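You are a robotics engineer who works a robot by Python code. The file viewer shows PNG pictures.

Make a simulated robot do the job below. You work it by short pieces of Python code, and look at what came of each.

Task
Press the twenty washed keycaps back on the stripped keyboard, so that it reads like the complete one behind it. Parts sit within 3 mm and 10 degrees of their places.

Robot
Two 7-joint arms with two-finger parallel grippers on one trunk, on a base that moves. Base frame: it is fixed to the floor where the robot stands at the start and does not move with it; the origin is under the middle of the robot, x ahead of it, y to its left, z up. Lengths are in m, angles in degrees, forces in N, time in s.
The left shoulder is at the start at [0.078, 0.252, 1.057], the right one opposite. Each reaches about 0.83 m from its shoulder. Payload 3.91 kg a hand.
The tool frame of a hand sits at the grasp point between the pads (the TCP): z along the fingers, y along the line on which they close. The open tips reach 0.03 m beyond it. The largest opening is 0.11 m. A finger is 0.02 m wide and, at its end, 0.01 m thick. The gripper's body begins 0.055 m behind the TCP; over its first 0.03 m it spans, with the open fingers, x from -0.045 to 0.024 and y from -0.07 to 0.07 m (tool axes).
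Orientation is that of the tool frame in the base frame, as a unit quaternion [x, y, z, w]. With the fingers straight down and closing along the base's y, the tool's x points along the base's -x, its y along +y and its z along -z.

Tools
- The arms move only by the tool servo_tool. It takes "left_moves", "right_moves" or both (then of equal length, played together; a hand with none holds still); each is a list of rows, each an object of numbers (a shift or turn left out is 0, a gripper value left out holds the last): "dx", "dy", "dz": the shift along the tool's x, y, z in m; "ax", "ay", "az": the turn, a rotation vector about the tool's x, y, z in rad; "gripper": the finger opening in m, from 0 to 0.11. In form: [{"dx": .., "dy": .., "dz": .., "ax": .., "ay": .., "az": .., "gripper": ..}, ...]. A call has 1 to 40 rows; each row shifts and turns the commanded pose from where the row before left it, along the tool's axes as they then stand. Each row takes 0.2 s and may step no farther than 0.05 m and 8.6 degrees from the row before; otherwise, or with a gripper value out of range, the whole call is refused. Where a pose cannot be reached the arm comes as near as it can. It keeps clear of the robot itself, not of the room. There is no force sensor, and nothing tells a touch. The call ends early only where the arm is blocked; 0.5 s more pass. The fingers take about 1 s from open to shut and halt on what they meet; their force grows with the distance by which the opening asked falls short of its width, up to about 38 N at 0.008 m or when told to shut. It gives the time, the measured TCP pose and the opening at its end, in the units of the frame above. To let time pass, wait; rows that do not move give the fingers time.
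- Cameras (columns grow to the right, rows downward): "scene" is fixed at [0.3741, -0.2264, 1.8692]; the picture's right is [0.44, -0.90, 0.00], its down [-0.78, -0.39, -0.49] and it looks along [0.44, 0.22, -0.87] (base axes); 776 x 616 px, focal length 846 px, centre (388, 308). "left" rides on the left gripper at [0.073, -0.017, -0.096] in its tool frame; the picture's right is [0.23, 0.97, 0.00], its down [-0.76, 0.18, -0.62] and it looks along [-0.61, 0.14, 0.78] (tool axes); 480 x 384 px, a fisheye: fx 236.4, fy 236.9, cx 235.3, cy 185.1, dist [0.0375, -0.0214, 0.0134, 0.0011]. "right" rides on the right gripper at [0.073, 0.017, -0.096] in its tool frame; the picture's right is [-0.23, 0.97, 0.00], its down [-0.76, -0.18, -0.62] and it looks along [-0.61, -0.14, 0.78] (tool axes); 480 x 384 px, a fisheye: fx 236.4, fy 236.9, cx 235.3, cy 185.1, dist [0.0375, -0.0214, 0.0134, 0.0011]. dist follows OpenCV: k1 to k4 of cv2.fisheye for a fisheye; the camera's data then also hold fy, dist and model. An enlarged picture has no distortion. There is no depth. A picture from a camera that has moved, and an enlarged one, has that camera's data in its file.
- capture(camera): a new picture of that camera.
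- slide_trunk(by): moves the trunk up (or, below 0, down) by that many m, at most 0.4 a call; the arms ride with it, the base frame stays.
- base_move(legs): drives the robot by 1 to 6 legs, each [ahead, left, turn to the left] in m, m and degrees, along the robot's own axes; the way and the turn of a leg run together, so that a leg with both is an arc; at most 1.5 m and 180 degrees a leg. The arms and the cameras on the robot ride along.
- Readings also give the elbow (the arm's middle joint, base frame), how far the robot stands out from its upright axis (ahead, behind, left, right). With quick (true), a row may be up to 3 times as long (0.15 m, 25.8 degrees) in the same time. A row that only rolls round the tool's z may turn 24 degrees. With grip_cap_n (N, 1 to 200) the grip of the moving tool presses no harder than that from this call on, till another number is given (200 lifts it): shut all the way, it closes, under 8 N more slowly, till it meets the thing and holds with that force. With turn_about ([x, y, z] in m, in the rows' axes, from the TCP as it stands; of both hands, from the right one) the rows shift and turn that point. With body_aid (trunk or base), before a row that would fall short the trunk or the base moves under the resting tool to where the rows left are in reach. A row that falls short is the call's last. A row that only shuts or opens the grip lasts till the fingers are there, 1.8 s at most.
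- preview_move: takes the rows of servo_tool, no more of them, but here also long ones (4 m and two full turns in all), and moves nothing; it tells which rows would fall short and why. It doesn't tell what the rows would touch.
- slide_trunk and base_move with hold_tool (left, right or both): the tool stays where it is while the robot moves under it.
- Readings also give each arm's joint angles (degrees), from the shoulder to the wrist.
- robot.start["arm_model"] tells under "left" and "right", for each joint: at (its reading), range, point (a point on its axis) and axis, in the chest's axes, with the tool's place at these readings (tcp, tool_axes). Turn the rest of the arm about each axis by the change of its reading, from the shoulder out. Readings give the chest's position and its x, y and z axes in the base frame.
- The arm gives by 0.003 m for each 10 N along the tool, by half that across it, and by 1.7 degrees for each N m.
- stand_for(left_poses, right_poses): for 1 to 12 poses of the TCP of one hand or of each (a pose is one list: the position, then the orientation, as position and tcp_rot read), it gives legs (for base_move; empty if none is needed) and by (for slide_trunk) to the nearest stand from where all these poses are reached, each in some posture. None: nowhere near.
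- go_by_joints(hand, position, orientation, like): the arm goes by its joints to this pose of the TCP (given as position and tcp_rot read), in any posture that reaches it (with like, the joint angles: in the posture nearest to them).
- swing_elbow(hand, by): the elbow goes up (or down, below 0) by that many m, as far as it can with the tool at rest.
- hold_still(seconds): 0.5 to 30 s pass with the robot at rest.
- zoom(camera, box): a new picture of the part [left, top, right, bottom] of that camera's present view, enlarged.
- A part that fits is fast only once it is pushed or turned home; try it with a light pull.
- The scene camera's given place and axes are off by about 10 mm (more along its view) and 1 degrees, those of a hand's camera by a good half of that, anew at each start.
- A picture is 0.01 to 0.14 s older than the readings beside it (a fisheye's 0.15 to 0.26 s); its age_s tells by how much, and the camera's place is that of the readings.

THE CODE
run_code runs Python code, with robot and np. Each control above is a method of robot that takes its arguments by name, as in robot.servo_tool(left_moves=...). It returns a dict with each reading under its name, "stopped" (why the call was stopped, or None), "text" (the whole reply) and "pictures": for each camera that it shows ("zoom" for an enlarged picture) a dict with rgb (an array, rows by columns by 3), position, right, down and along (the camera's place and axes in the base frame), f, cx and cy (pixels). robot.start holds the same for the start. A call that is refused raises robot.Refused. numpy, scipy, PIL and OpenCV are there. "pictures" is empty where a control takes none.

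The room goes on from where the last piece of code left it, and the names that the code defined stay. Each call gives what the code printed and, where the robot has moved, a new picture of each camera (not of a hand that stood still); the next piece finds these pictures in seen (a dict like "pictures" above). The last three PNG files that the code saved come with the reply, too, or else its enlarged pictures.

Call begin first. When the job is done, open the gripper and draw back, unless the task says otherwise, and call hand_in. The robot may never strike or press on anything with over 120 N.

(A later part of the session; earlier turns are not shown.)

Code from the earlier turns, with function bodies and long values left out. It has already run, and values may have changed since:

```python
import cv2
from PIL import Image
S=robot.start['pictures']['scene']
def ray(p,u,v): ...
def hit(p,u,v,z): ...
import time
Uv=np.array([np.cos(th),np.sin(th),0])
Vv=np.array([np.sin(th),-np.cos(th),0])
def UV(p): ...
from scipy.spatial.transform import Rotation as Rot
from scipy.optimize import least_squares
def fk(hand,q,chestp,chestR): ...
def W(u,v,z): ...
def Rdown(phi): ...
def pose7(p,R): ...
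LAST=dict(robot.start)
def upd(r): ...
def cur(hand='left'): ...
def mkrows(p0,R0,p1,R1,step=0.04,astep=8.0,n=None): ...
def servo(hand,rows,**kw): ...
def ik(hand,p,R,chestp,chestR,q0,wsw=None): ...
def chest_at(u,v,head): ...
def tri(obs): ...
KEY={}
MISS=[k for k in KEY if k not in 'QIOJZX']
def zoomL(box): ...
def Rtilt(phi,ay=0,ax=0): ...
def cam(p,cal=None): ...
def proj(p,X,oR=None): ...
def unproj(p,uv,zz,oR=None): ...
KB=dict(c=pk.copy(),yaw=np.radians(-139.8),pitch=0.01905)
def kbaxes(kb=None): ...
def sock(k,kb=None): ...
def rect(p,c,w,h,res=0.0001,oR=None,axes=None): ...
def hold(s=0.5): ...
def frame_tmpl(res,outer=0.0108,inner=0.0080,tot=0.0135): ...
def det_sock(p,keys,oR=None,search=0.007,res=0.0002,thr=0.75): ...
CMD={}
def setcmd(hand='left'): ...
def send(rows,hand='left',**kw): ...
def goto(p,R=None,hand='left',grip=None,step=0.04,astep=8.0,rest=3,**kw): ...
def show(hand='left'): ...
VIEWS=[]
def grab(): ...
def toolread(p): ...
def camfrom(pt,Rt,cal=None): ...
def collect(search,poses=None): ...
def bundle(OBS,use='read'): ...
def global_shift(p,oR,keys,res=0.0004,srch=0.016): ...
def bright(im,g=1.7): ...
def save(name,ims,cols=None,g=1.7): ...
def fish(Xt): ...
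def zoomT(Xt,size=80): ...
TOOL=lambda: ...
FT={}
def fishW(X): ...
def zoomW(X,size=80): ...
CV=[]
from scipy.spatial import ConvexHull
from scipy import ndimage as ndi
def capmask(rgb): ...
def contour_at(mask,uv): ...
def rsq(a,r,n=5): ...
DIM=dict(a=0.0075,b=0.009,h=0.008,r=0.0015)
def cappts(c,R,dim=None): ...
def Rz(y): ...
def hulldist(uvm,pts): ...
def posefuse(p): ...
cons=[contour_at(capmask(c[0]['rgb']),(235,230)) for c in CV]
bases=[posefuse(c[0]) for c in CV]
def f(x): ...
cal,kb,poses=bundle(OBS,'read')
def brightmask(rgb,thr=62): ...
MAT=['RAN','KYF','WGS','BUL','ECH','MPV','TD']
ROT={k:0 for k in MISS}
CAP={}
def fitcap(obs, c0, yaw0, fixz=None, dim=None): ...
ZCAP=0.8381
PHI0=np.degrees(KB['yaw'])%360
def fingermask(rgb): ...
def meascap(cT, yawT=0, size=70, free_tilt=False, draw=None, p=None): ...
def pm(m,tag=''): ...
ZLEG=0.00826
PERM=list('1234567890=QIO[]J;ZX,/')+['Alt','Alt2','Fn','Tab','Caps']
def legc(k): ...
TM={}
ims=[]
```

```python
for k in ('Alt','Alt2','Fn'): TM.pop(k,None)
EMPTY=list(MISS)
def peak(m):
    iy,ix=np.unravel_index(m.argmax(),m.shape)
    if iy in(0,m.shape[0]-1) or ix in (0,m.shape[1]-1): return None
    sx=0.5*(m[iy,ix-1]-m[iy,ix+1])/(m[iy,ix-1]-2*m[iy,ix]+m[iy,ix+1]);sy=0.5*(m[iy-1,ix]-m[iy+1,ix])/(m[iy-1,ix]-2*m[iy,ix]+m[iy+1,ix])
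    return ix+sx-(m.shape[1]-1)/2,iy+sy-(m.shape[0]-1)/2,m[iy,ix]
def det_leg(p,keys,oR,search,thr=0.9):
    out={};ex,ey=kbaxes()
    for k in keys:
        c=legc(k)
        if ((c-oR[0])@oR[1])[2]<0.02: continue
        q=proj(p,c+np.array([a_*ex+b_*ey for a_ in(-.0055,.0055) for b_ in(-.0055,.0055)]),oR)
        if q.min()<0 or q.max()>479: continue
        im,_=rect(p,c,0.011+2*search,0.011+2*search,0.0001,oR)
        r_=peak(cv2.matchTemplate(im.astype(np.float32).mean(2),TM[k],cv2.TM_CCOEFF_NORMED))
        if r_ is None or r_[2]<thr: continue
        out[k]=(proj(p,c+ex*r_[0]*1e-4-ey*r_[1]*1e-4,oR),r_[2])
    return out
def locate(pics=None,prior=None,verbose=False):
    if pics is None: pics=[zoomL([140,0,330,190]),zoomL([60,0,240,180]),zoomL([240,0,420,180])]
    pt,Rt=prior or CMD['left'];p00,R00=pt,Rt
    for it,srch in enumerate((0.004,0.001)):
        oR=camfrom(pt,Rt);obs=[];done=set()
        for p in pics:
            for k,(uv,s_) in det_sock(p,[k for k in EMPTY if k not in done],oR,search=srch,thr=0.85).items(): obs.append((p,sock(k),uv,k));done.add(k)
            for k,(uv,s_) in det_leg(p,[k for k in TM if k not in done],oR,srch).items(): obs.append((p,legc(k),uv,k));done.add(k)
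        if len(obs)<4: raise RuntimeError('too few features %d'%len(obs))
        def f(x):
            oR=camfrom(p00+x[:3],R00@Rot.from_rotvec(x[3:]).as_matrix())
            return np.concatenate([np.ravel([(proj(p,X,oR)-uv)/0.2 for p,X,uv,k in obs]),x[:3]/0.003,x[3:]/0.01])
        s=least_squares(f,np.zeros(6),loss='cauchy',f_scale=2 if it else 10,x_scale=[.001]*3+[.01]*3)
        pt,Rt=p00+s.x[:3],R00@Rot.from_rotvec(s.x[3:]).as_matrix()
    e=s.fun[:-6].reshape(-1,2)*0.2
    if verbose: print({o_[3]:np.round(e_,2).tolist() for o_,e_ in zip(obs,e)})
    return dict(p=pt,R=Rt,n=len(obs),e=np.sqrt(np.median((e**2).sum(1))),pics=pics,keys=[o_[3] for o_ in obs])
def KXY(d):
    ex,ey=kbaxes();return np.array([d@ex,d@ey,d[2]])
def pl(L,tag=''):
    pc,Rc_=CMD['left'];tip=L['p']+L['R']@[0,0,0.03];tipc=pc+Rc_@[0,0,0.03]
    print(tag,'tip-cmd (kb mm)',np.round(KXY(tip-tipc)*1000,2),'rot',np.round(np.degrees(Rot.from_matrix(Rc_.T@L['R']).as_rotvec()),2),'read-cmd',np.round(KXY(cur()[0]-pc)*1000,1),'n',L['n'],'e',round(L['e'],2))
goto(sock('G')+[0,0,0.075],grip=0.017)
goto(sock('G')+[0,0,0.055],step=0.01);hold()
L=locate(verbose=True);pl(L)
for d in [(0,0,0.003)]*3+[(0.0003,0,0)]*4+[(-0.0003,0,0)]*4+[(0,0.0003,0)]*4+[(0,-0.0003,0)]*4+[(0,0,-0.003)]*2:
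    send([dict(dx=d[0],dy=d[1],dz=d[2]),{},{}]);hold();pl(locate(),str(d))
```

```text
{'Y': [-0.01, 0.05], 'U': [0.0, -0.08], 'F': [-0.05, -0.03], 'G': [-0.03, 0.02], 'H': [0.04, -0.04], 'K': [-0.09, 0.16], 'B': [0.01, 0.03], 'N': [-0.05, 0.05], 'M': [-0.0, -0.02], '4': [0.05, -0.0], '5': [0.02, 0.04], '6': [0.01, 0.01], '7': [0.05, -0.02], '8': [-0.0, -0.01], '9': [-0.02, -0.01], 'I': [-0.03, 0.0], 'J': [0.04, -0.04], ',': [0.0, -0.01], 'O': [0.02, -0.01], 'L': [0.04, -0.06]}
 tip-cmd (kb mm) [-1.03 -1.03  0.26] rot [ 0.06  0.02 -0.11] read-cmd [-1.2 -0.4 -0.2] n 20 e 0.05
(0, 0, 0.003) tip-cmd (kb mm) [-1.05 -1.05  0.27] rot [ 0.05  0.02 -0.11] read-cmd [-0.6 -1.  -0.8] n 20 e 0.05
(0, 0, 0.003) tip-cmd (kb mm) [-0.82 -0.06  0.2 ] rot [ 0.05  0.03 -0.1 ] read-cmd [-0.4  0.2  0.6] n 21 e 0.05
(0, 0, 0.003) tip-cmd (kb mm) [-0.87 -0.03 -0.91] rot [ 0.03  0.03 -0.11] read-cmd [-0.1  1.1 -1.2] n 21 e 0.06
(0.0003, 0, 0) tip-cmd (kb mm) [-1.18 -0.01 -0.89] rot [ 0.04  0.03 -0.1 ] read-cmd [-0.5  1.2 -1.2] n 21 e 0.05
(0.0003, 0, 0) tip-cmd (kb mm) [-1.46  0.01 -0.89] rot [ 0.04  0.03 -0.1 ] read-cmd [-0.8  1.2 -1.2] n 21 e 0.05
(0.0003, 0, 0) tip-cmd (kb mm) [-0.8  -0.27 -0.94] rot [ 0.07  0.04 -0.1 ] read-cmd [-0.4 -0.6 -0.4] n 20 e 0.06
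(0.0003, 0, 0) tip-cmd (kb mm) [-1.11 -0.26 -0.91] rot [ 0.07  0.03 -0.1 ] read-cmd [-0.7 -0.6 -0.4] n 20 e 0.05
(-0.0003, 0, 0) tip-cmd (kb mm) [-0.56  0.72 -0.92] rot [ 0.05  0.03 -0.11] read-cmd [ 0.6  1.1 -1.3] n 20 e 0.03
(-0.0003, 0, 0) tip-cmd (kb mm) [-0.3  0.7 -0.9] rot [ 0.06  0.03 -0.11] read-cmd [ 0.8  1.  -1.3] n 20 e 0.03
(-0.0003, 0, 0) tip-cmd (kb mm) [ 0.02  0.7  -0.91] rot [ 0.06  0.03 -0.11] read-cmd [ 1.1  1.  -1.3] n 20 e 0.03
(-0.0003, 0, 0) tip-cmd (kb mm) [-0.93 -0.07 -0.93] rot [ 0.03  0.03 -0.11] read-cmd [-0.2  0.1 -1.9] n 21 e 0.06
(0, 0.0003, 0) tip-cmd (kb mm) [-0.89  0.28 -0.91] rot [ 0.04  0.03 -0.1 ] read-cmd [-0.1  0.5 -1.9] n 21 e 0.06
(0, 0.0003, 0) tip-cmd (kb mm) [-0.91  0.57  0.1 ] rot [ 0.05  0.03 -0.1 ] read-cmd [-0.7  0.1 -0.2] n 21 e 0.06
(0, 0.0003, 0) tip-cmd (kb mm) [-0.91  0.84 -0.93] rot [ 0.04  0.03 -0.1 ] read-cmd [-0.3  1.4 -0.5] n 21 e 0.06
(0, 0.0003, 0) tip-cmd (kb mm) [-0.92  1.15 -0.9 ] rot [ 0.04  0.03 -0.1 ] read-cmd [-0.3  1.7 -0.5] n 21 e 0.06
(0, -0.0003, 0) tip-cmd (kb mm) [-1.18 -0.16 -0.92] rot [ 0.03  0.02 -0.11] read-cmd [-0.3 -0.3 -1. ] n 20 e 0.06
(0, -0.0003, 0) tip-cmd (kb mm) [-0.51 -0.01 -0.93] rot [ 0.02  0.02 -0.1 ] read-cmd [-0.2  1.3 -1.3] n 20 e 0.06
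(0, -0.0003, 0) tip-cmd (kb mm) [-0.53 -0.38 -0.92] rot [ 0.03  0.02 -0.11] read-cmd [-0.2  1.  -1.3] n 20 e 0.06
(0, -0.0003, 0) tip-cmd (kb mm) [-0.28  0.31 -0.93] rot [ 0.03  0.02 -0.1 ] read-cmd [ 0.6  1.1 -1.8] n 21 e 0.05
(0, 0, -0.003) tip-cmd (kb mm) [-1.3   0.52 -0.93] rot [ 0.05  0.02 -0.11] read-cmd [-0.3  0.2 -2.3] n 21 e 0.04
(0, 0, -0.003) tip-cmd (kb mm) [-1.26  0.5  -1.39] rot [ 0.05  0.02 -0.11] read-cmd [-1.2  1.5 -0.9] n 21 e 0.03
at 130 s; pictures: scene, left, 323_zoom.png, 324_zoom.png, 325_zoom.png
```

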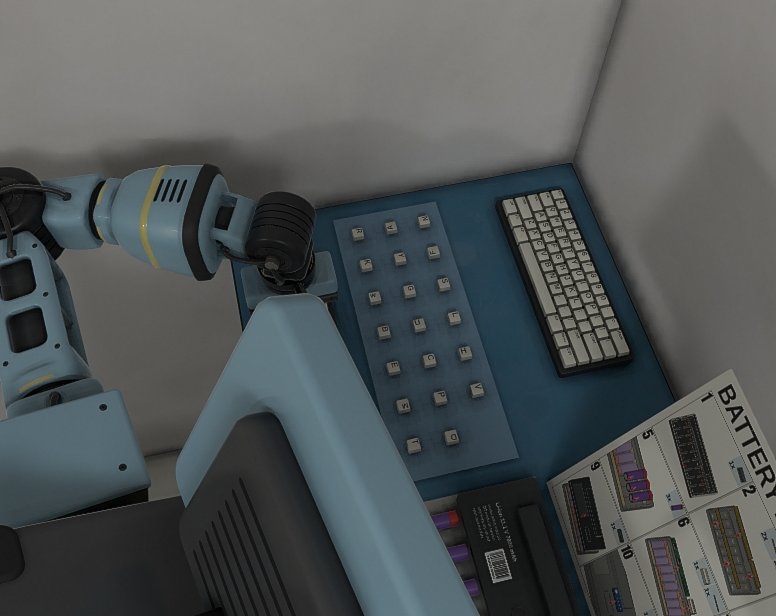

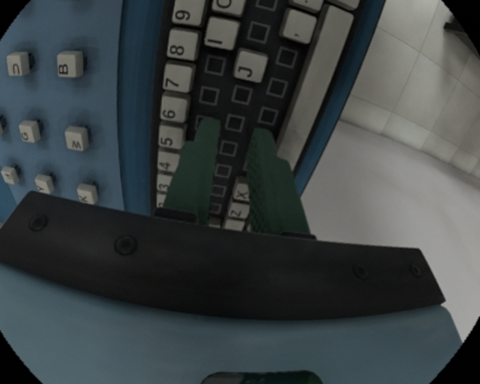

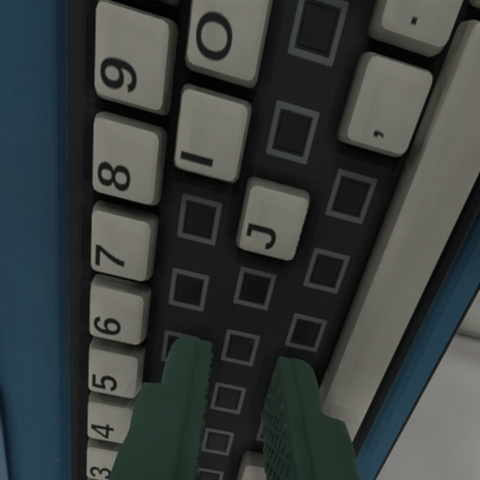

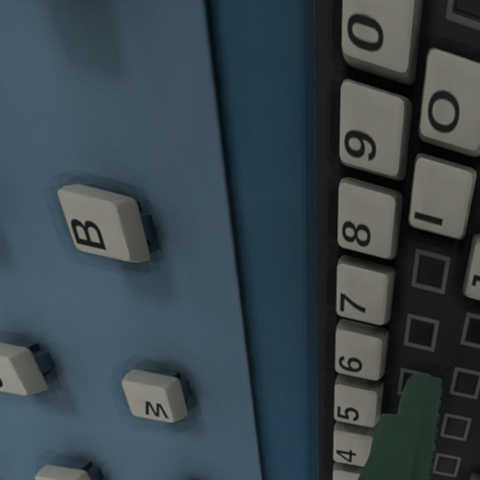

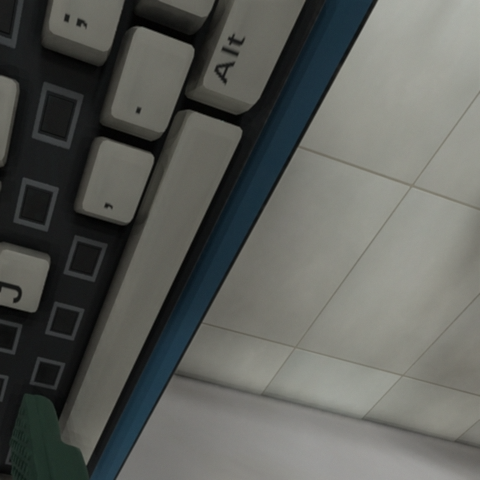

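```python
def loc1(): return locate([zoomL([140,0,330,190])])
def tipK(L): return KXY(L['p']+L['R']@[0,0,0.03]-sock('G'))*1000
def cmdK(): 
    pc,Rc_=CMD['left'];return KXY(pc+Rc_@[0,0,0.03]-sock('G'))*1000
t0=time.time()
LOG=[]
for d in [(0,0,0)]*2+[(0,0,0.003),(0,0,-0.003)]*4+[(0,0,0.0005)]*6+[(0.0002,0,0)]*10+[(-0.0002,0,0)]*10:
    send([dict(dx=d[0],dy=d[1],dz=d[2]),{},{}]);hold();L=loc1();LOG.append((cmdK(),tipK(L)))
    print(np.round(cmdK(),2),np.round(tipK(L),2),np.round(np.degrees(Rot.from_matrix(CMD['left'][1].T@L['R']).as_rotvec()),2),LAST['left_joint angles'],LAST['chest position'])
print(time.time()-t0)
```

```text
[ 0.  0. 22.] [-1.26  0.48 20.57] [ 0.04  0.01 -0.11] [109.4, 93.6, -74.0, 128.0, -87.6, 91.8, -66.8] [0.304, -0.0421, 1.0683]
[ 0.  0. 22.] [-1.27  0.48 20.58] [ 0.04  0.01 -0.11] [109.4, 93.6, -74.0, 128.0, -87.6, 91.8, -66.8] [0.304, -0.0421, 1.0683]
[ 0.  0. 19.] [-0.29  0.22 18.55] [ 0.05  0.02 -0.1 ] [109.1, 93.6, -74.1, 128.2, -87.8, 91.4, -66.6] [0.304, -0.0421, 1.0683]
[ 0.  0. 22.] [-0.33  0.19 21.12] [ 0.06  0.02 -0.11] [109.3, 93.6, -73.8, 128.2, -87.5, 91.8, -66.6] [0.304, -0.0421, 1.0683]
[ 0.  0. 19.] [ 0.66 -0.03 18.13] [ 0.04  0.04 -0.1 ] [109.0, 93.6, -74.0, 128.4, -87.9, 91.3, -66.4] [0.304, -0.0421, 1.0683]
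[ 0.  0. 22.] [-0.37  0.17 21.12] [ 0.05  0.02 -0.11] [109.2, 93.6, -73.7, 128.2, -87.5, 91.8, -66.6] [0.304, -0.0421, 1.0683]
[ 0.  0. 19.] [-0.61 -0.81 18.11] [ 0.03  0.   -0.11] [108.8, 93.9, -73.9, 128.3, -87.9, 91.3, -66.7] [0.304, -0.0421, 1.0683]
[ 0.  0. 22.] [-0.43 -0.29 20.78] [ 0.06  0.02 -0.1 ] [109.0, 93.7, -73.6, 128.3, -87.6, 91.7, -66.7] [0.304, -0.0421, 1.0683]
[ 0.  0. 19.] [-0.52 -0.36 17.77] [ 0.05  0.02 -0.11] [108.7, 93.8, -73.8, 128.3, -87.9, 91.2, -66.7] [0.304, -0.0421, 1.0683]
[ 0.  0. 22.] [-0.29  0.62 20.78] [ 0.05  0.02 -0.11] [108.9, 93.5, -73.4, 128.1, -87.6, 91.8, -66.6] [0.304, -0.0421, 1.0683]
[ 0.   0.  21.5] [-0.53 -0.38 20.76] [ 0.05  0.02 -0.11] [108.9, 93.7, -73.4, 128.2, -87.6, 91.7, -66.7] [0.304, -0.0421, 1.0683]
[ 0.  0. 21.] [-0.27  0.62 19.75] [ 0.04  0.01 -0.1 ] [108.8, 93.6, -73.5, 128.1, -87.7, 91.6, -66.6] [0.304, -0.0421, 1.0683]
[ 0.   0.  20.5] [-0.32  0.59 19.78] [ 0.04  0.01 -0.11] [108.8, 93.6, -73.5, 128.1, -87.7, 91.6, -66.6] [0.304, -0.0421, 1.0683]
[ 0.  0. 20.] [-0.33  0.59 18.76] [ 0.04  0.02 -0.11] [108.6, 93.6, -73.6, 128.2, -87.8, 91.4, -66.6] [0.304, -0.0421, 1.0683]
[ 0.   0.  19.5] [-0.35  0.59 18.78] [ 0.05  0.01 -0.11] [108.6, 93.6, -73.6, 128.2, -87.8, 91.4, -66.6] [0.304, -0.0421, 1.0683]
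[ 0.  0. 19.] [-0.36  0.59 17.78] [ 0.04  0.01 -0.11] [108.5, 93.6, -73.7, 128.2, -87.9, 91.3, -66.6] [0.304, -0.0421, 1.0683]
[ 0.2  0.  19. ] [-0.36  0.59 17.8 ] [ 0.04  0.01 -0.11] [108.5, 93.6, -73.7, 128.2, -87.9, 91.3, -66.6] [0.304, -0.0421, 1.0683]
[ 0.4  0.  19. ] [-0.36  0.6  17.79] [ 0.04  0.01 -0.11] [108.5, 93.6, -73.7, 128.2, -87.9, 91.3, -66.6] [0.304, -0.0421, 1.0683]
[ 0.6  0.  19. ] [ 0.62  0.36 17.8 ] [ 0.04  0.04 -0.11] [108.5, 93.6, -73.6, 128.3, -87.9, 91.3, -66.4] [0.304, -0.0421, 1.0683]
[ 0.8  0.  19. ] [-0.37  0.58 17.77] [ 0.03  0.01 -0.11] [108.5, 93.6, -73.6, 128.2, -87.9, 91.3, -66.6] [0.304, -0.0421, 1.0683]
[ 1.  0. 19.] [-0.38  0.6  17.79] [ 0.04  0.01 -0.11] [108.5, 93.6, -73.6, 128.2, -87.9, 91.3, -66.6] [0.304, -0.0421, 1.0683]
[ 1.2  0.  19. ] [ 0.61  0.4  18.83] [ 0.04  0.04 -0.11] [108.6, 93.6, -73.5, 128.3, -87.8, 91.4, -66.4] [0.304, -0.0421, 1.0683]
[ 1.4  0.  19. ] [ 0.59  0.37 18.82] [ 0.04  0.04 -0.11] [108.6, 93.6, -73.5, 128.3, -87.8, 91.4, -66.4] [0.304, -0.0421, 1.0683]
[ 1.6  0.  19. ] [ 1.56  0.14 18.8 ] [ 0.05  0.04 -0.11] [108.6, 93.5, -73.5, 128.5, -87.8, 91.4, -66.2] [0.304, -0.0421, 1.0683]
[ 1.8  0.  19. ] [ 1.56  0.15 18.82] [ 0.05  0.04 -0.11] [108.6, 93.5, -73.5, 128.5, -87.8, 91.4, -66.2] [0.304, -0.0421, 1.0683]
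[ 2.  0. 19.] [ 1.54  0.14 18.82] [ 0.05  0.04 -0.11] [108.6, 93.5, -73.5, 128.5, -87.8, 91.4, -66.2] [0.304, -0.0421, 1.0683]
[ 1.8  0.  19. ] [ 1.55  0.14 18.82] [ 0.05  0.04 -0.11] [108.6, 93.5, -73.5, 128.5, -87.8, 91.4, -66.2] [0.304, -0.0421, 1.0683]
[ 1.6  0.  19. ] [ 1.55  0.14 18.82] [ 0.05  0.04 -0.11] [108.6, 93.5, -73.5, 128.5, -87.8, 91.4, -66.2] [0.304, -0.0421, 1.0683]
[ 1.4  0.  19. ] [ 1.55  0.14 18.82] [ 0.05  0.04 -0.11] [108.6, 93.5, -73.5, 128.5, -87.8, 91.4, -66.2] [0.304, -0.0421, 1.0683]
[ 1.2  0.  19. ] [ 0.55  0.35 18.81] [ 0.04  0.04 -0.11] [108.5, 93.6, -73.5, 128.3, -87.8, 91.4, -66.4] [0.304, -0.0421, 1.0683]
[ 1.  0. 19.] [ 0.55  0.38 18.84] [ 0.05  0.04 -0.11] [108.5, 93.6, -73.5, 128.3, -87.8, 91.4, -66.4] [0.304, -0.0421, 1.0683]
[ 0.8  0.  19. ] [ 0.56  0.38 17.83] [ 0.03  0.04 -0.11] [108.4, 93.6, -73.5, 128.3, -87.9, 91.3, -66.4] [0.304, -0.0421, 1.0683]
[ 0.6  0.  19. ] [ 0.54  0.38 17.85] [ 0.03  0.04 -0.12] [108.4, 93.6, -73.5, 128.3, -87.9, 91.3, -66.4] [0.304, -0.0421, 1.0683]
[ 0.4  0.  19. ] [ 0.    0.48 18.32] [ 0.04  0.01 -0.11] [108.4, 93.6, -73.5, 128.2, -87.9, 91.4, -66.6] [0.304, -0.0421, 1.0683]
[ 0.2  0.  19. ] [-0.01  0.5  18.34] [ 0.04  0.01 -0.11] [108.4, 93.6, -73.5, 128.2, -87.9, 91.4, -66.6] [0.304, -0.0421, 1.0683]
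[ 0.  0. 19.] [-0.53  0.65 18.37] [ 0.04  0.02 -0.11] [108.4, 93.6, -73.4, 128.1, -87.9, 91.4, -66.7] [0.304, -0.0421, 1.0683]
130.79407000541687
at 173 s; pictures: scene, 428_zoom.png, 431_zoom.png, 434_zoom.png
```

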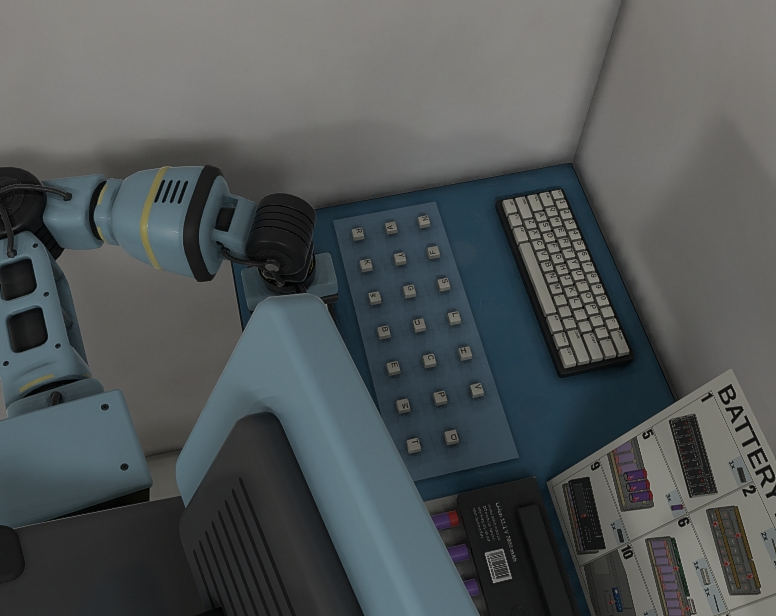

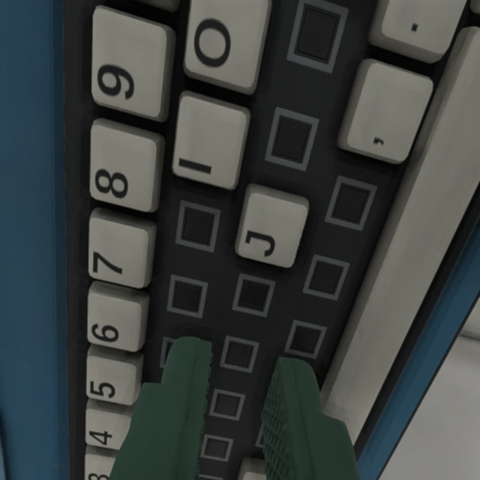

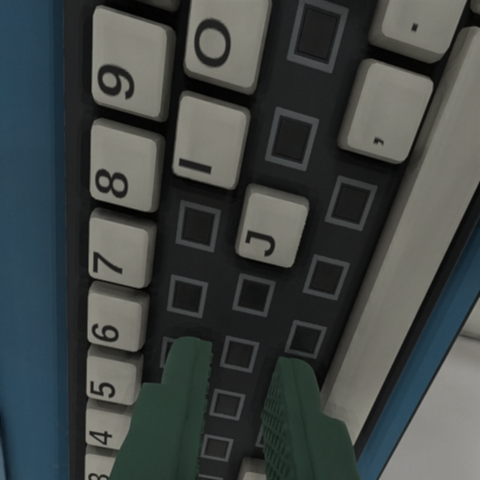

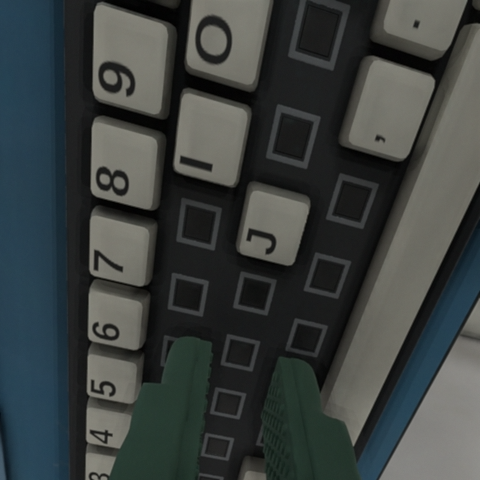

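```python
def step(dT=(0,0,0),az=0,grip=None,n=1,rest=2,hs=0.5,**kw):
    row=dict(dx=float(dT[0])/n,dy=float(dT[1])/n,dz=float(dT[2])/n,az=float(az)/n)
    rows=[dict(row) for _ in range(n)]
    if grip is not None: rows[0]['gripper']=float(grip)
    r=send(rows+[{}]*rest,**kw)
    if hs: hold(hs)
    return r
def align_cap(k,phi,zt=0.0268,op=0.028,log=True):
    goto(CAP[k]+[0,0,0.065],Rdown(phi),grip=op,rest=0)
    goto(CAP[k]+[0,0,0.040],step=0.0125);hold()
    m=meascap([0,0,0.040]);
    if log: pm(m,'hover')
    assert m['e']<1.2 and np.linalg.norm(m['c']-[0,0,0.04])<0.008,'bad cap fit'
    step(m['c']-[0,0,0.033],az=m['yaw'])
    m=meascap([0,0,0.033]);
    if log: pm(m,'low')
    assert m['e']<1.2 and np.linalg.norm(m['c']-[0,0,0.033])<0.003,'bad cap fit'
    step((m['c']-[0,0,0.033])*0.6+[0,0,0.033-zt])
    for it in range(10):
        m=meascap([0,0,zt]);d=m['c']-[0,0,zt]
        if log: pm(m,'at')
        assert m['e']<1.3 and np.linalg.norm(d)<0.003,'bad cap fit'
        if abs(d[0])<0.0008 and abs(d[1])<0.00035+it*0.00003 and abs(d[2])<0.00045+it*0.00001: break
        step(d*0.6)
    return m
goto(sock('G')+[0,0,0.075])
m0=align_cap('G',PHI0)
send([dict(gripper=0.0),{},{},{}],grip_cap_n=10);hold();show()
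m1=meascap(m0['c'],free_tilt=True);pm(m1,'gripped')
save('m.png',[m0['im'],m1['im']],2,1)
```

```text
hover cap in tool mm [ 2.21  0.05 38.53] yaw 0.3 tilt [-0.  0.] e 0.57 n 693
low cap in tool mm [-0.45 -0.06 33.64] yaw -0.32 tilt [-0. -0.] e 0.75 n 710
at cap in tool mm [-0.18  0.22 27.87] yaw -0.83 tilt [-0. -0.] e 3.67 n 747
Traceback (most recent call last):
  File "code29", line 28, in <module>
    m0=align_cap('G',PHI0)
  File "code29", line 23, in align_cap
    assert m['e']<1.3 and np.linalg.norm(d)<0.003,'bad cap fit'
           ^^^^^^^^^^^^^^^^^^^^^^^^^^^^^^^^^^^^^^
AssertionError: bad cap fit
at 180 s; pictures: scene, left, 440_zoom.png, 443_zoom.png, 446_zoom.png
```

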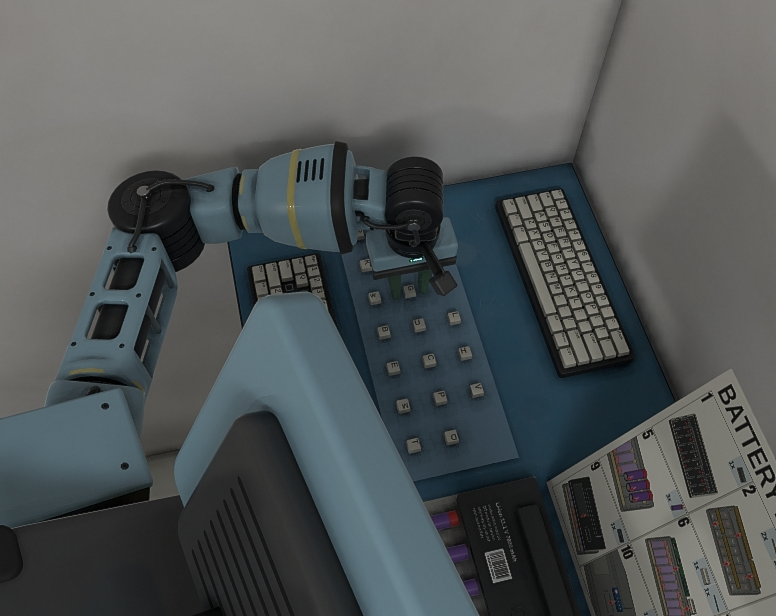

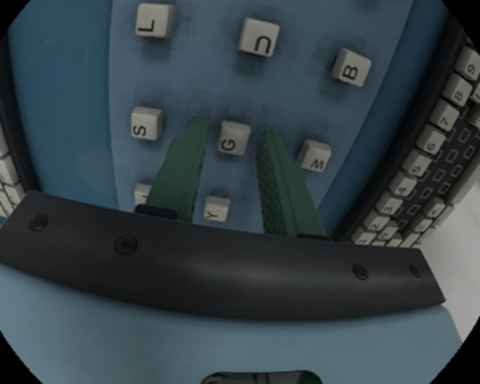

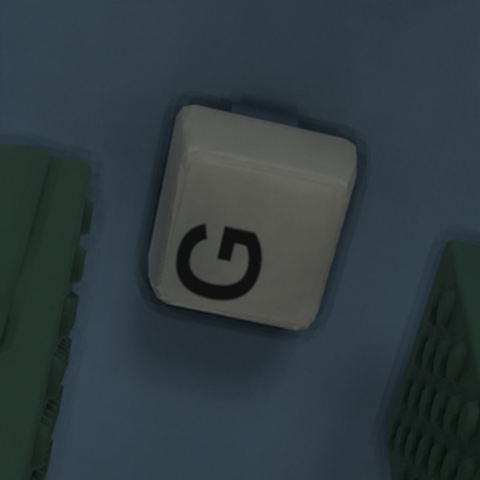

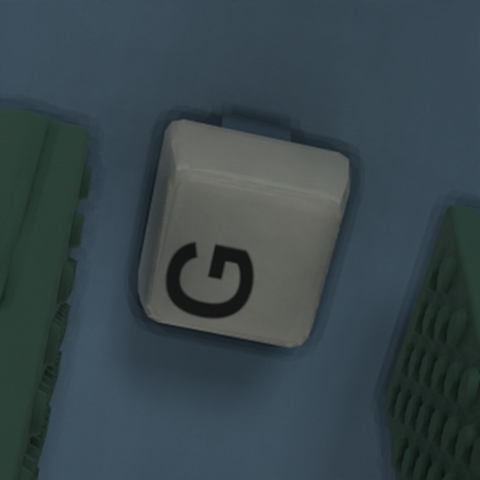

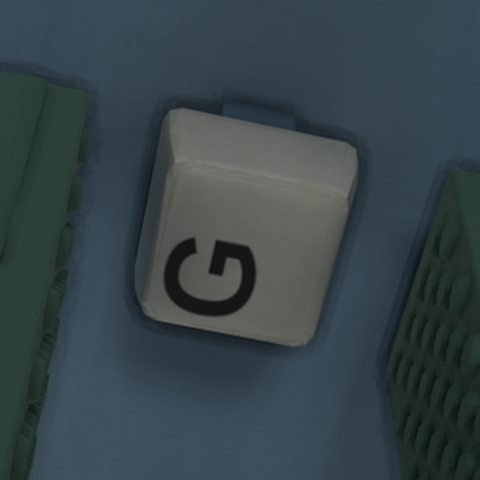

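```python
m=meascap([0,0,0.0275]);p=m['p']
f_=cv2.GaussianBlur(p['rgb'].astype(np.float32),(0,0),1.0)
for x_ in range(132,170,3): print(x_,f_[230,x_].round(0),round(float((f_[230,x_,2]-f_[230,x_,0])/(f_[230,x_,2]+f_[230,x_,0])),3))
s_=(f_[...,2]-f_[...,0])/(f_[...,2]+f_[...,0]+1)
save('m.png',[m['im'],np.repeat(np.clip((s_+0.1)*700,0,255)[...,None],3,2)],2,1)
```

```text
132 [45. 57. 68.] 0.208
135 [39. 51. 60.] 0.215
138 [35. 45. 53.] 0.209
141 [30. 39. 46.] 0.213
144 [55. 65. 70.] 0.12
147 [55. 65. 69.] 0.117
150 [52. 62. 67.] 0.12
153 [52. 61. 65.] 0.106
156 [58. 63. 65.] 0.052
159 [76. 79. 75.] -0.005
162 [90. 93. 89.] -0.009
165 [86. 89. 85.] -0.007
168 [92. 95. 91.] -0.006
at 180 s; pictures: m.png
```

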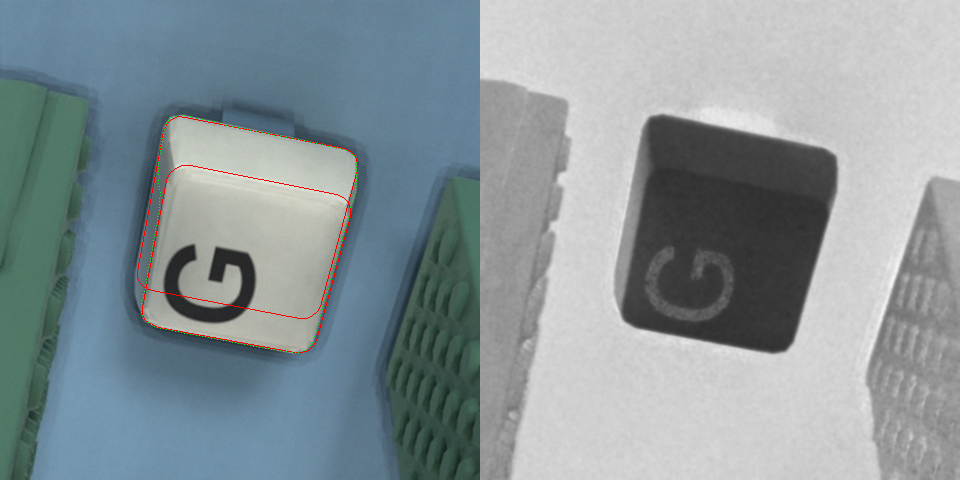

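```python
def capmask(rgb):
    f=cv2.GaussianBlur(rgb.astype(np.float32),(0,0),1.0)
    s=(f[...,2]-f[...,0])/(f[...,2]+f[...,0]+1)
    return (s<0.14)&(f.mean(2)>35)&~fingermask(rgb)
def fingermask(rgb):
    f=cv2.GaussianBlur(rgb.astype(np.float32),(0,0),1.0)
    return ((f[...,1]-f[...,0])/(f[...,1]+f[...,0]+1)>0.09)&(f[...,1]>f[...,2]+3)
def edgepts(p,uvm,rng=6,usefm=True,minc=2.0):
    g=cv2.GaussianBlur(p['rgb'][...,0].astype(np.float32),(0,0),0.8)
    fm=cv2.dilate(cv2.morphologyEx(fingermask(p['rgb']).astype(np.uint8),cv2.MORPH_OPEN,np.ones((3,3),np.uint8)),np.ones((9,9),np.uint8))
    H=ConvexHull(uvm);v=uvm[H.vertices];out=[]
    t=np.arange(-rng,rng+0.01,0.25);acc=0
    for a_,b_ in zip(v,np.roll(v,-1,0)):
        L_=np.linalg.norm(b_-a_);d=(b_-a_)/L_;n=np.array([d[1],-d[0]])
        while acc<L_:
            q=a_+d*acc;acc+=3
            if q.min()<rng+1 or q.max()>478-rng or (usefm and fm[int(q[1]),int(q[0])]): continue
            P_=q+t[:,None]*n
            pr=np.mean([ndi.map_coordinates(g,(P_+d*s_)[:,::-1].T,order=1) for s_ in(-1,0,1)],0)
            gr=-(pr[4:]-pr[:-4]);gr=ndi.gaussian_filter1d(gr,1.5);i=gr.argmax()
            if i==0 or i==len(gr)-1 or gr[i]<minc: continue
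            out.append(q+n*t[i+2])
        acc-=L_
    return np.array(out)
def hd(uvm,pts):
    E=ConvexHull(uvm).equations;return (pts@E[:,:2].T+E[:,2]).max(1)
# recalibrate dims on B with z fixed
EP=[]
xx=None
def fitdims(dim0):
    x=np.r_[0.6752*Uv[:2]+0.5358*Vv[:2],KB['yaw'],dim0['a'],dim0['b'],dim0['h'],dim0['r'],np.zeros(12)]
    def uvm(x,i): return proj(CV[i][0],cappts(np.r_[x[:2],ZCAP],Rz(x[2]),dict(a=x[3],b=x[4],h=x[5],r=x[6])),camfrom(bases[i][0]+x[7+3*i:10+3*i],bases[i][1]))
    eps=cons
    for it in range(3):
        s=least_squares(lambda x:np.concatenate([hd(uvm(x,i),eps[i][::(4 if it==0 else 1)])/1.5 for i in range(4)]+[x[7:]/0.0005]),x,loss='soft_l1',x_scale=0.001);x=s.x
        eps=[edgepts(CV[i][0],uvm(x,i)) for i in range(4)]
    print(x[3:7]*1000,x[7:]*1000,np.sqrt(np.mean(s.fun**2))*1.5);return dict(a=x[3],b=x[4],h=x[5],r=x[6])
D1=fitdims(DIM)
# dims on seated J with exact camera poses
x=np.r_[0,0,0.0085,0,D1['a'],D1['b'],D1['h'],D1['r']]
sel=[0,1,2,4,5,6,7,8,9,10,11,12,13,14]
def uvm(x,i): return proj(VIEWS[i][0][0],cappts(sock('J')+x[:3],Rz(KB['yaw']+x[3]),dict(a=x[4],b=x[5],h=x[6],r=x[7])),camfrom(*poses[i]))
for it in range(3):
    eps={i:edgepts(VIEWS[i][0][0],uvm(x,i),rng=2.5,minc=8) for i in sel};eps={i:e for i,e in eps.items() if len(e)>10}
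    s=least_squares(lambda x:np.concatenate([hd(uvm(x,i),eps[i])/0.3 for i in eps]),x,loss='cauchy',x_scale=0.001);x=s.x
print('J',x*1000,np.median(np.abs(s.fun))*0.3)
```

```text
[7.5704 8.3698 7.3517 1.6228] [ 0.1189  0.707  -0.2437 -0.2022 -0.6597  0.1066  0.0534  0.101  -0.8162  0.0187 -0.1114  0.9444] 0.5972907059037176
J [-0.0301 -0.0044  7.2989 -0.2267  7.706   8.2892  7.1081  1.7621] 0.24050446607714093
at 180 s; pictures: none, as the robot has not moved
```

```python
DIM.update(D1)
F_=np.diag([1.,-1,-1])
def capR(x): return Rot.from_rotvec([x[4],x[5],0]).as_matrix()@Rz(x[3])@F_
def meascap(cT,yawT=0,size=70,free_tilt=False,p=None,usemask=True,zsd=0.003):
    if p is None: p=zoomT(np.array(cT)+[0,0,0.002],size)
    oR=TOOL()
    def uvm(x): return proj(p,cappts(x[:3],capR(x)),oR)
    def solve(x,con,fs=1):
        return least_squares(lambda x:np.concatenate([hd(uvm(x),con),x[4:6]/(0.03 if free_tilt else 1e-5),[(x[2]-cT[2])/zsd]]),x,loss='cauchy' if fs==1 else 'soft_l1',x_scale=[.001]*3+[.05]*3)
    x=np.r_[cT,yawT,0,0]
    if usemask:
        con=contour_at(capmask(p['rgb']),proj(p,cT,oR))
        fm=cv2.dilate(fingermask(p['rgb']).astype(np.uint8),np.ones((13,13),np.uint8))
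        ci=con.astype(int);con=con[(fm[ci[:,1],ci[:,0]]==0)&(ci.min(1)>1)&(ci.max(1)<478)]
        x=solve(x,con[::4],2).x
    for rng in (7,4):
        con=edgepts(p,uvm(x),rng);s=solve(x,con);x=s.x
    e=float(np.percentile(np.abs(s.fun),75))
    im=bright(p['rgb']).copy();uv=uvm(x)
    cv2.polylines(im,[np.round(uv[:20]).astype(np.int32),np.round(uv[20:]).astype(np.int32)],True,(255,0,0),1)
    for q in con: im[int(round(q[1])),int(round(q[0]))]=(0,255,0)
    return dict(c=x[:3],yaw=x[3],tilt=x[4:6],R=capR(x),e=e,n=len(con),im=im,p=p)
def fine_cap(zt=0.0268,log=True):
    for it in range(12):
        m=meascap([0,0,zt]);d=m['c']-[0,0,zt]
        if log: pm(m,'at')
        assert m['e']<1.3 and np.linalg.norm(d)<0.003,'bad cap fit'
        if abs(d[0])<0.0008 and abs(d[1])<0.00035+it*0.00003 and abs(d[2])<0.00045+it*0.00001: break
        step(d*0.6)
    return m
m0=fine_cap()
send([dict(gripper=0.0),{},{},{}],grip_cap_n=10);hold();show()
m1=meascap(m0['c'],free_tilt=True);pm(m1,'gripped')
save('m.png',[m0['im'],m1['im']],2,1)
```

```text
at cap in tool mm [ 0.1  -0.01 27.32] yaw -0.31 tilt [-0. -0.] e 0.51 n 253
at cap in tool mm [ 0.15 -0.02 27.41] yaw -0.31 tilt [-0. -0.] e 0.51 n 253
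at cap in tool mm [ 0.1  -0.03 26.39] yaw -0.35 tilt [-0. -0.] e 0.46 n 254
t 184.5 UVz [0.731  0.5854 0.8633] err mm [ 0.9  0.4 -2. ] rot [ 0.1 -0.1  0.2] phi 220.0 open 0.0158 q [107.4, 65.9, -71.1, 93.8, -95.8, 95.5, -75.2] elb [0.78 0.28 1.03]
gripped cap in tool mm [ 0.28  0.28 26.13] yaw -1.14 tilt [-1.4 -0.1] e 0.14 n 133
at 185 s; pictures: scene, left, m.png
```

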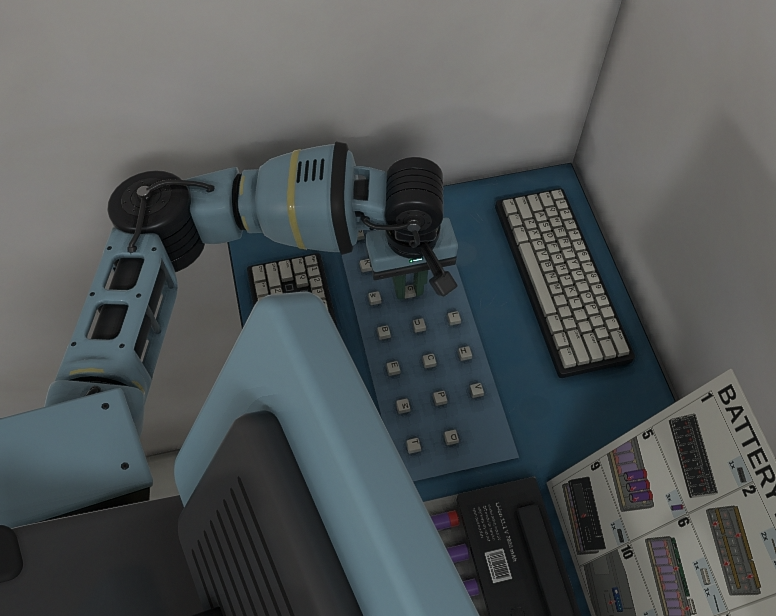

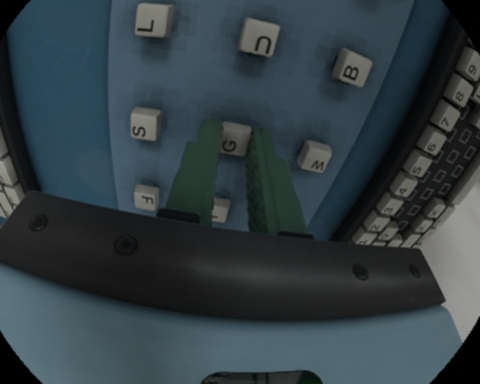

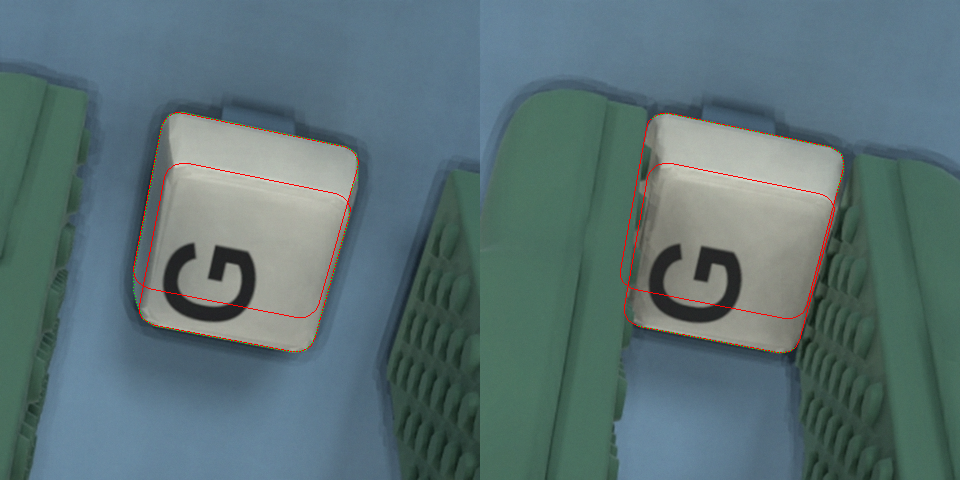

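```python
step([0,0,-0.012],n=4)
m2=meascap(m1['c'],free_tilt=True);pm(m2,'lifted');show()
step([0,0,-0.03],n=2)
step([-0.03,0,0],n=2)
m3=meascap(m1['c'],free_tilt=True);pm(m3,'lifted');show()
ph=zoomW(CAP['G']-[0,0,0.01],60)
save('m.png',[m2['im'],m3['im'],bright(ph['rgb'],2.2)],3,1)
```

```text
lifted cap in tool mm [ 0.27  0.28 26.09] yaw -0.79 tilt [-0.8  0.2] e 0.27 n 134
t 186.3 UVz [0.7309 0.5846 0.8764] err mm [ 0.8 -0.3 -0.9] rot [ 0.1 -0.1  0.2] phi 220.0 open 0.0158 q [108.5, 65.8, -70.5, 93.9, -95.3, 97.1, -75.1] elb [0.78 0.28 1.03]
lifted cap in tool mm [ 0.91  0.66 24.01] yaw 4.29 tilt [9.6 5.4] e 0.76 n 133
t 189.1 UVz [0.7609 0.5837 0.9072] err mm [ 0.8 -0.9 -0.1] rot [ 0.1 -0.1  0.2] phi 220.0 open 0.0158 q [111.2, 66.2, -68.5, 88.9, -94.9, 101.1, -80.4] elb [0.78 0.28 1.04]
at 189 s; pictures: scene, left, m.png
```

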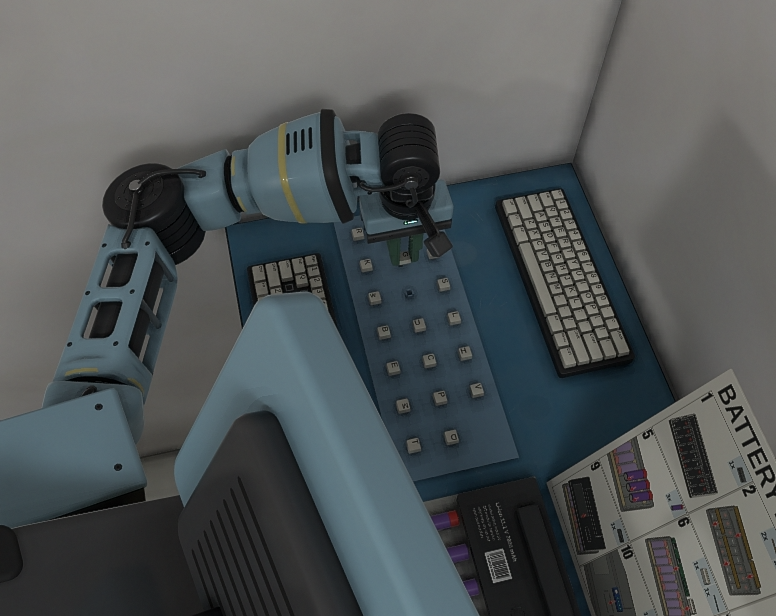

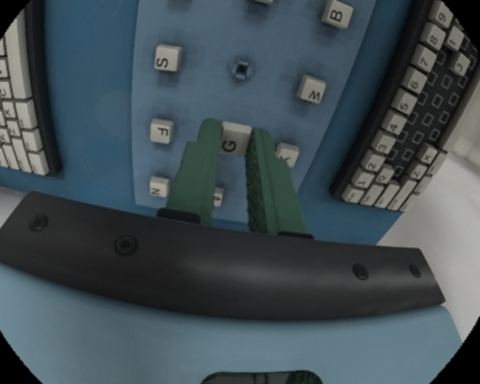

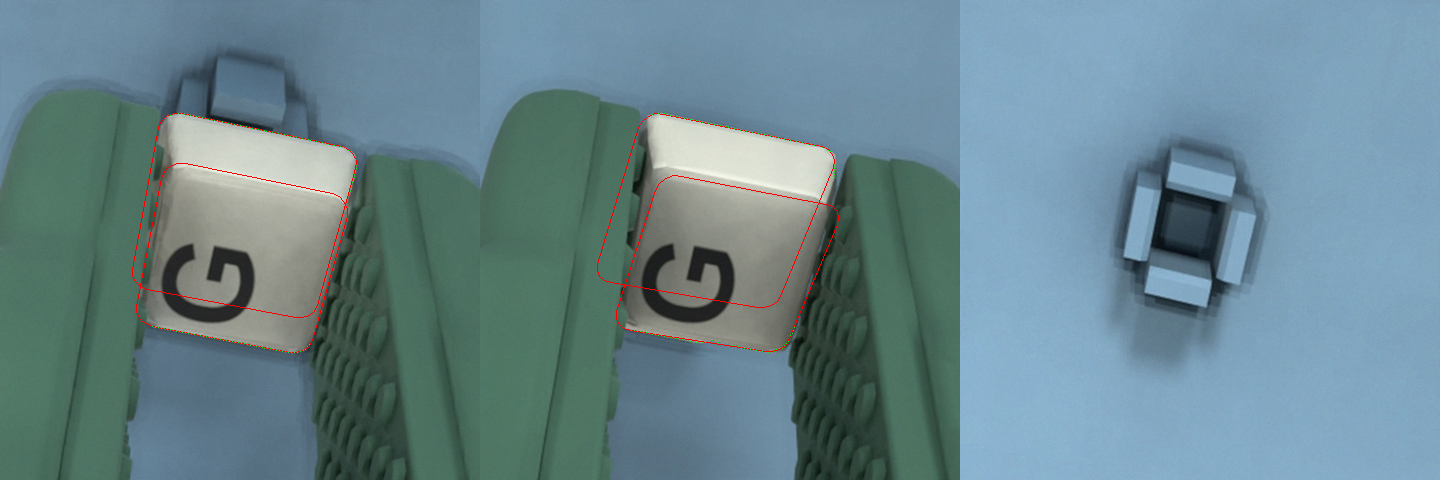

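```python
goto(W(0.62,0.58,0.96),Rdown(PHI0),rest=0)
goto(W(0.60,0.58,0.96),Rtilt(PHI0,58));hold();show()
pt,Rt=CMD['left'];tip=pt+Rt@[0,0,0.033]
Sc=dict(S);u,v=proj(Sc,tip,(np.array(S['position']),np.array([S['right'],S['down'],S['along']]).T));print(u,v)
zs=robot.zoom(camera='scene',box=[int(u-50),int(v-40),int(u+50),int(v+40)])['pictures']['zoom'];print(zs['f'],np.linalg.norm(tip-S['position']))
Image.fromarray(bright(zs['rgb'])).save('stem.png')
```

```text
t 193.2 UVz [0.6004 0.5805 0.9587] err mm [ 0.4  0.5 -1.3] rot [ 0.2 -0.2 -0.2] phi 220.8 open 0.0158 q [99.6, 66.3, -59.0, 90.5, -42.4, 87.2, -76.3] elb [0.77 0.27 1.01]
442.5185993301685 357.33630914397213
6515.9 1.0341923806542135
at 193 s; pictures: scene, left, stem.png
```

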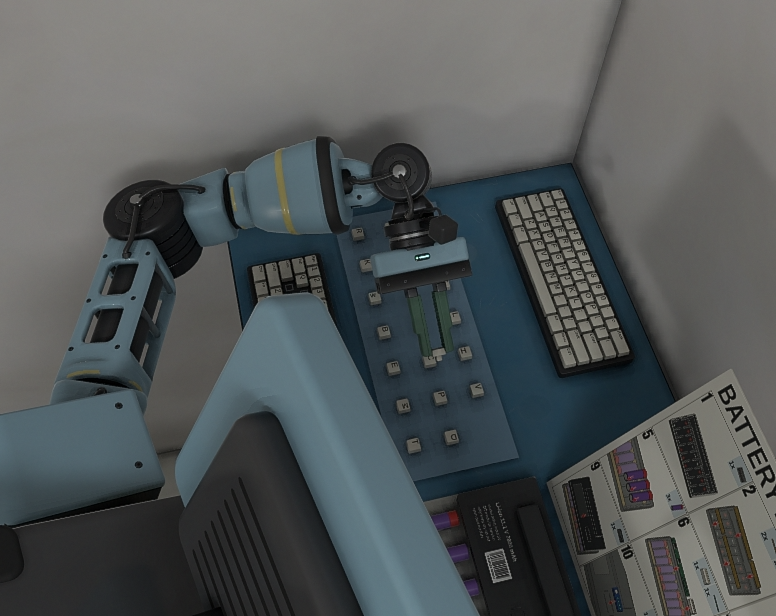

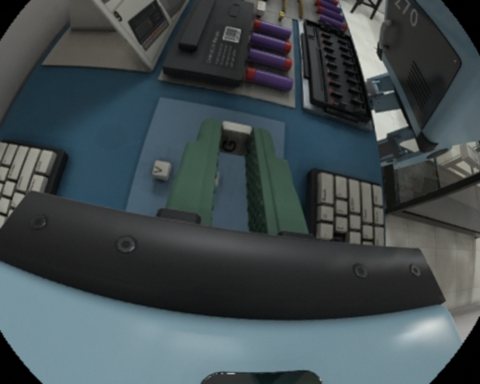

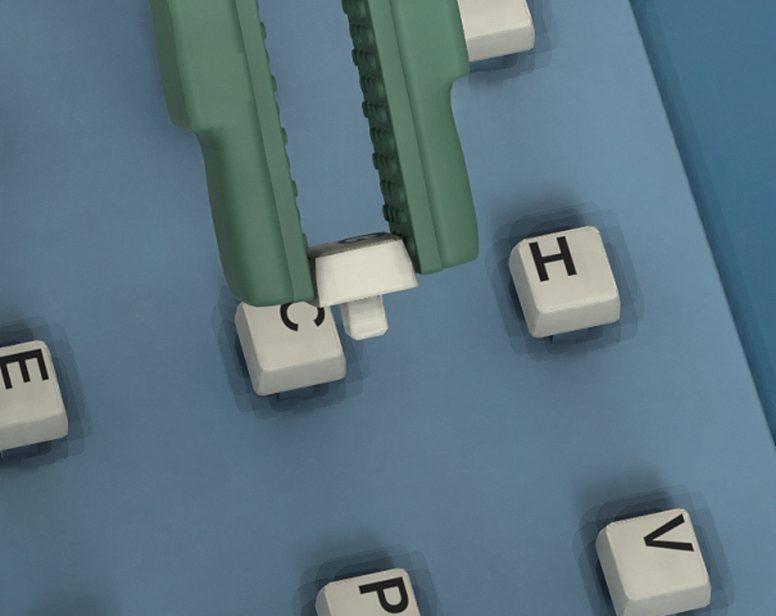

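```python
C=[(0.11,-1,'n',(283,156)),(0.11,-1,'f',(292,315)),(0.11,1,'n',(255,146)),(0.11,1,'f',(177,281)),(0.06,-1,'n',(271,135)),(0.06,1,'n',(264,133)),(0.06,1,'f',(197,290)),(0.02,-1,'n',(259,120)),(0.02,1,'n',(273,126)),(0.02,1,'f',(221,297))]
def f(x):
    e=[]
    for op,s_,w,uv in C:
        o_,ps=FT[op];p=ps[0 if s_<0 else 1]
        e+=list(proj(p,[x[0] if w=='n' else x[1],x[2]+s_*(o_/2+x[3]),x[4]],TOOL())-uv)
    return e
s=least_squares(f,[0.01,-0.01,0,0.0008,0.03]);print(s.x*1000,np.round(s.fun,1))
im=cv2.resize(bright(zs['rgb'])[200:360,220:500],None,fx=4,fy=4,interpolation=cv2.INTER_CUBIC)
Image.fromarray(im).save('stem2.png')
d=tip-S['position'];print(Rt.T@d/np.linalg.norm(d))
```

```text
[ 9.6456 -9.6053  0.4696  0.9073 30.926 ] [-1.  -2.4 -1.5 -5.7 -3.7  0.8 -1.5  2.7  0.5 -1.3 -0.9  1.6 -0.1  3.2  3.1  1.   2.4 -0.2  1.4 -0.2]
[-0.9774 -0.1694  0.1268]
at 193 s; pictures: stem2.png
```

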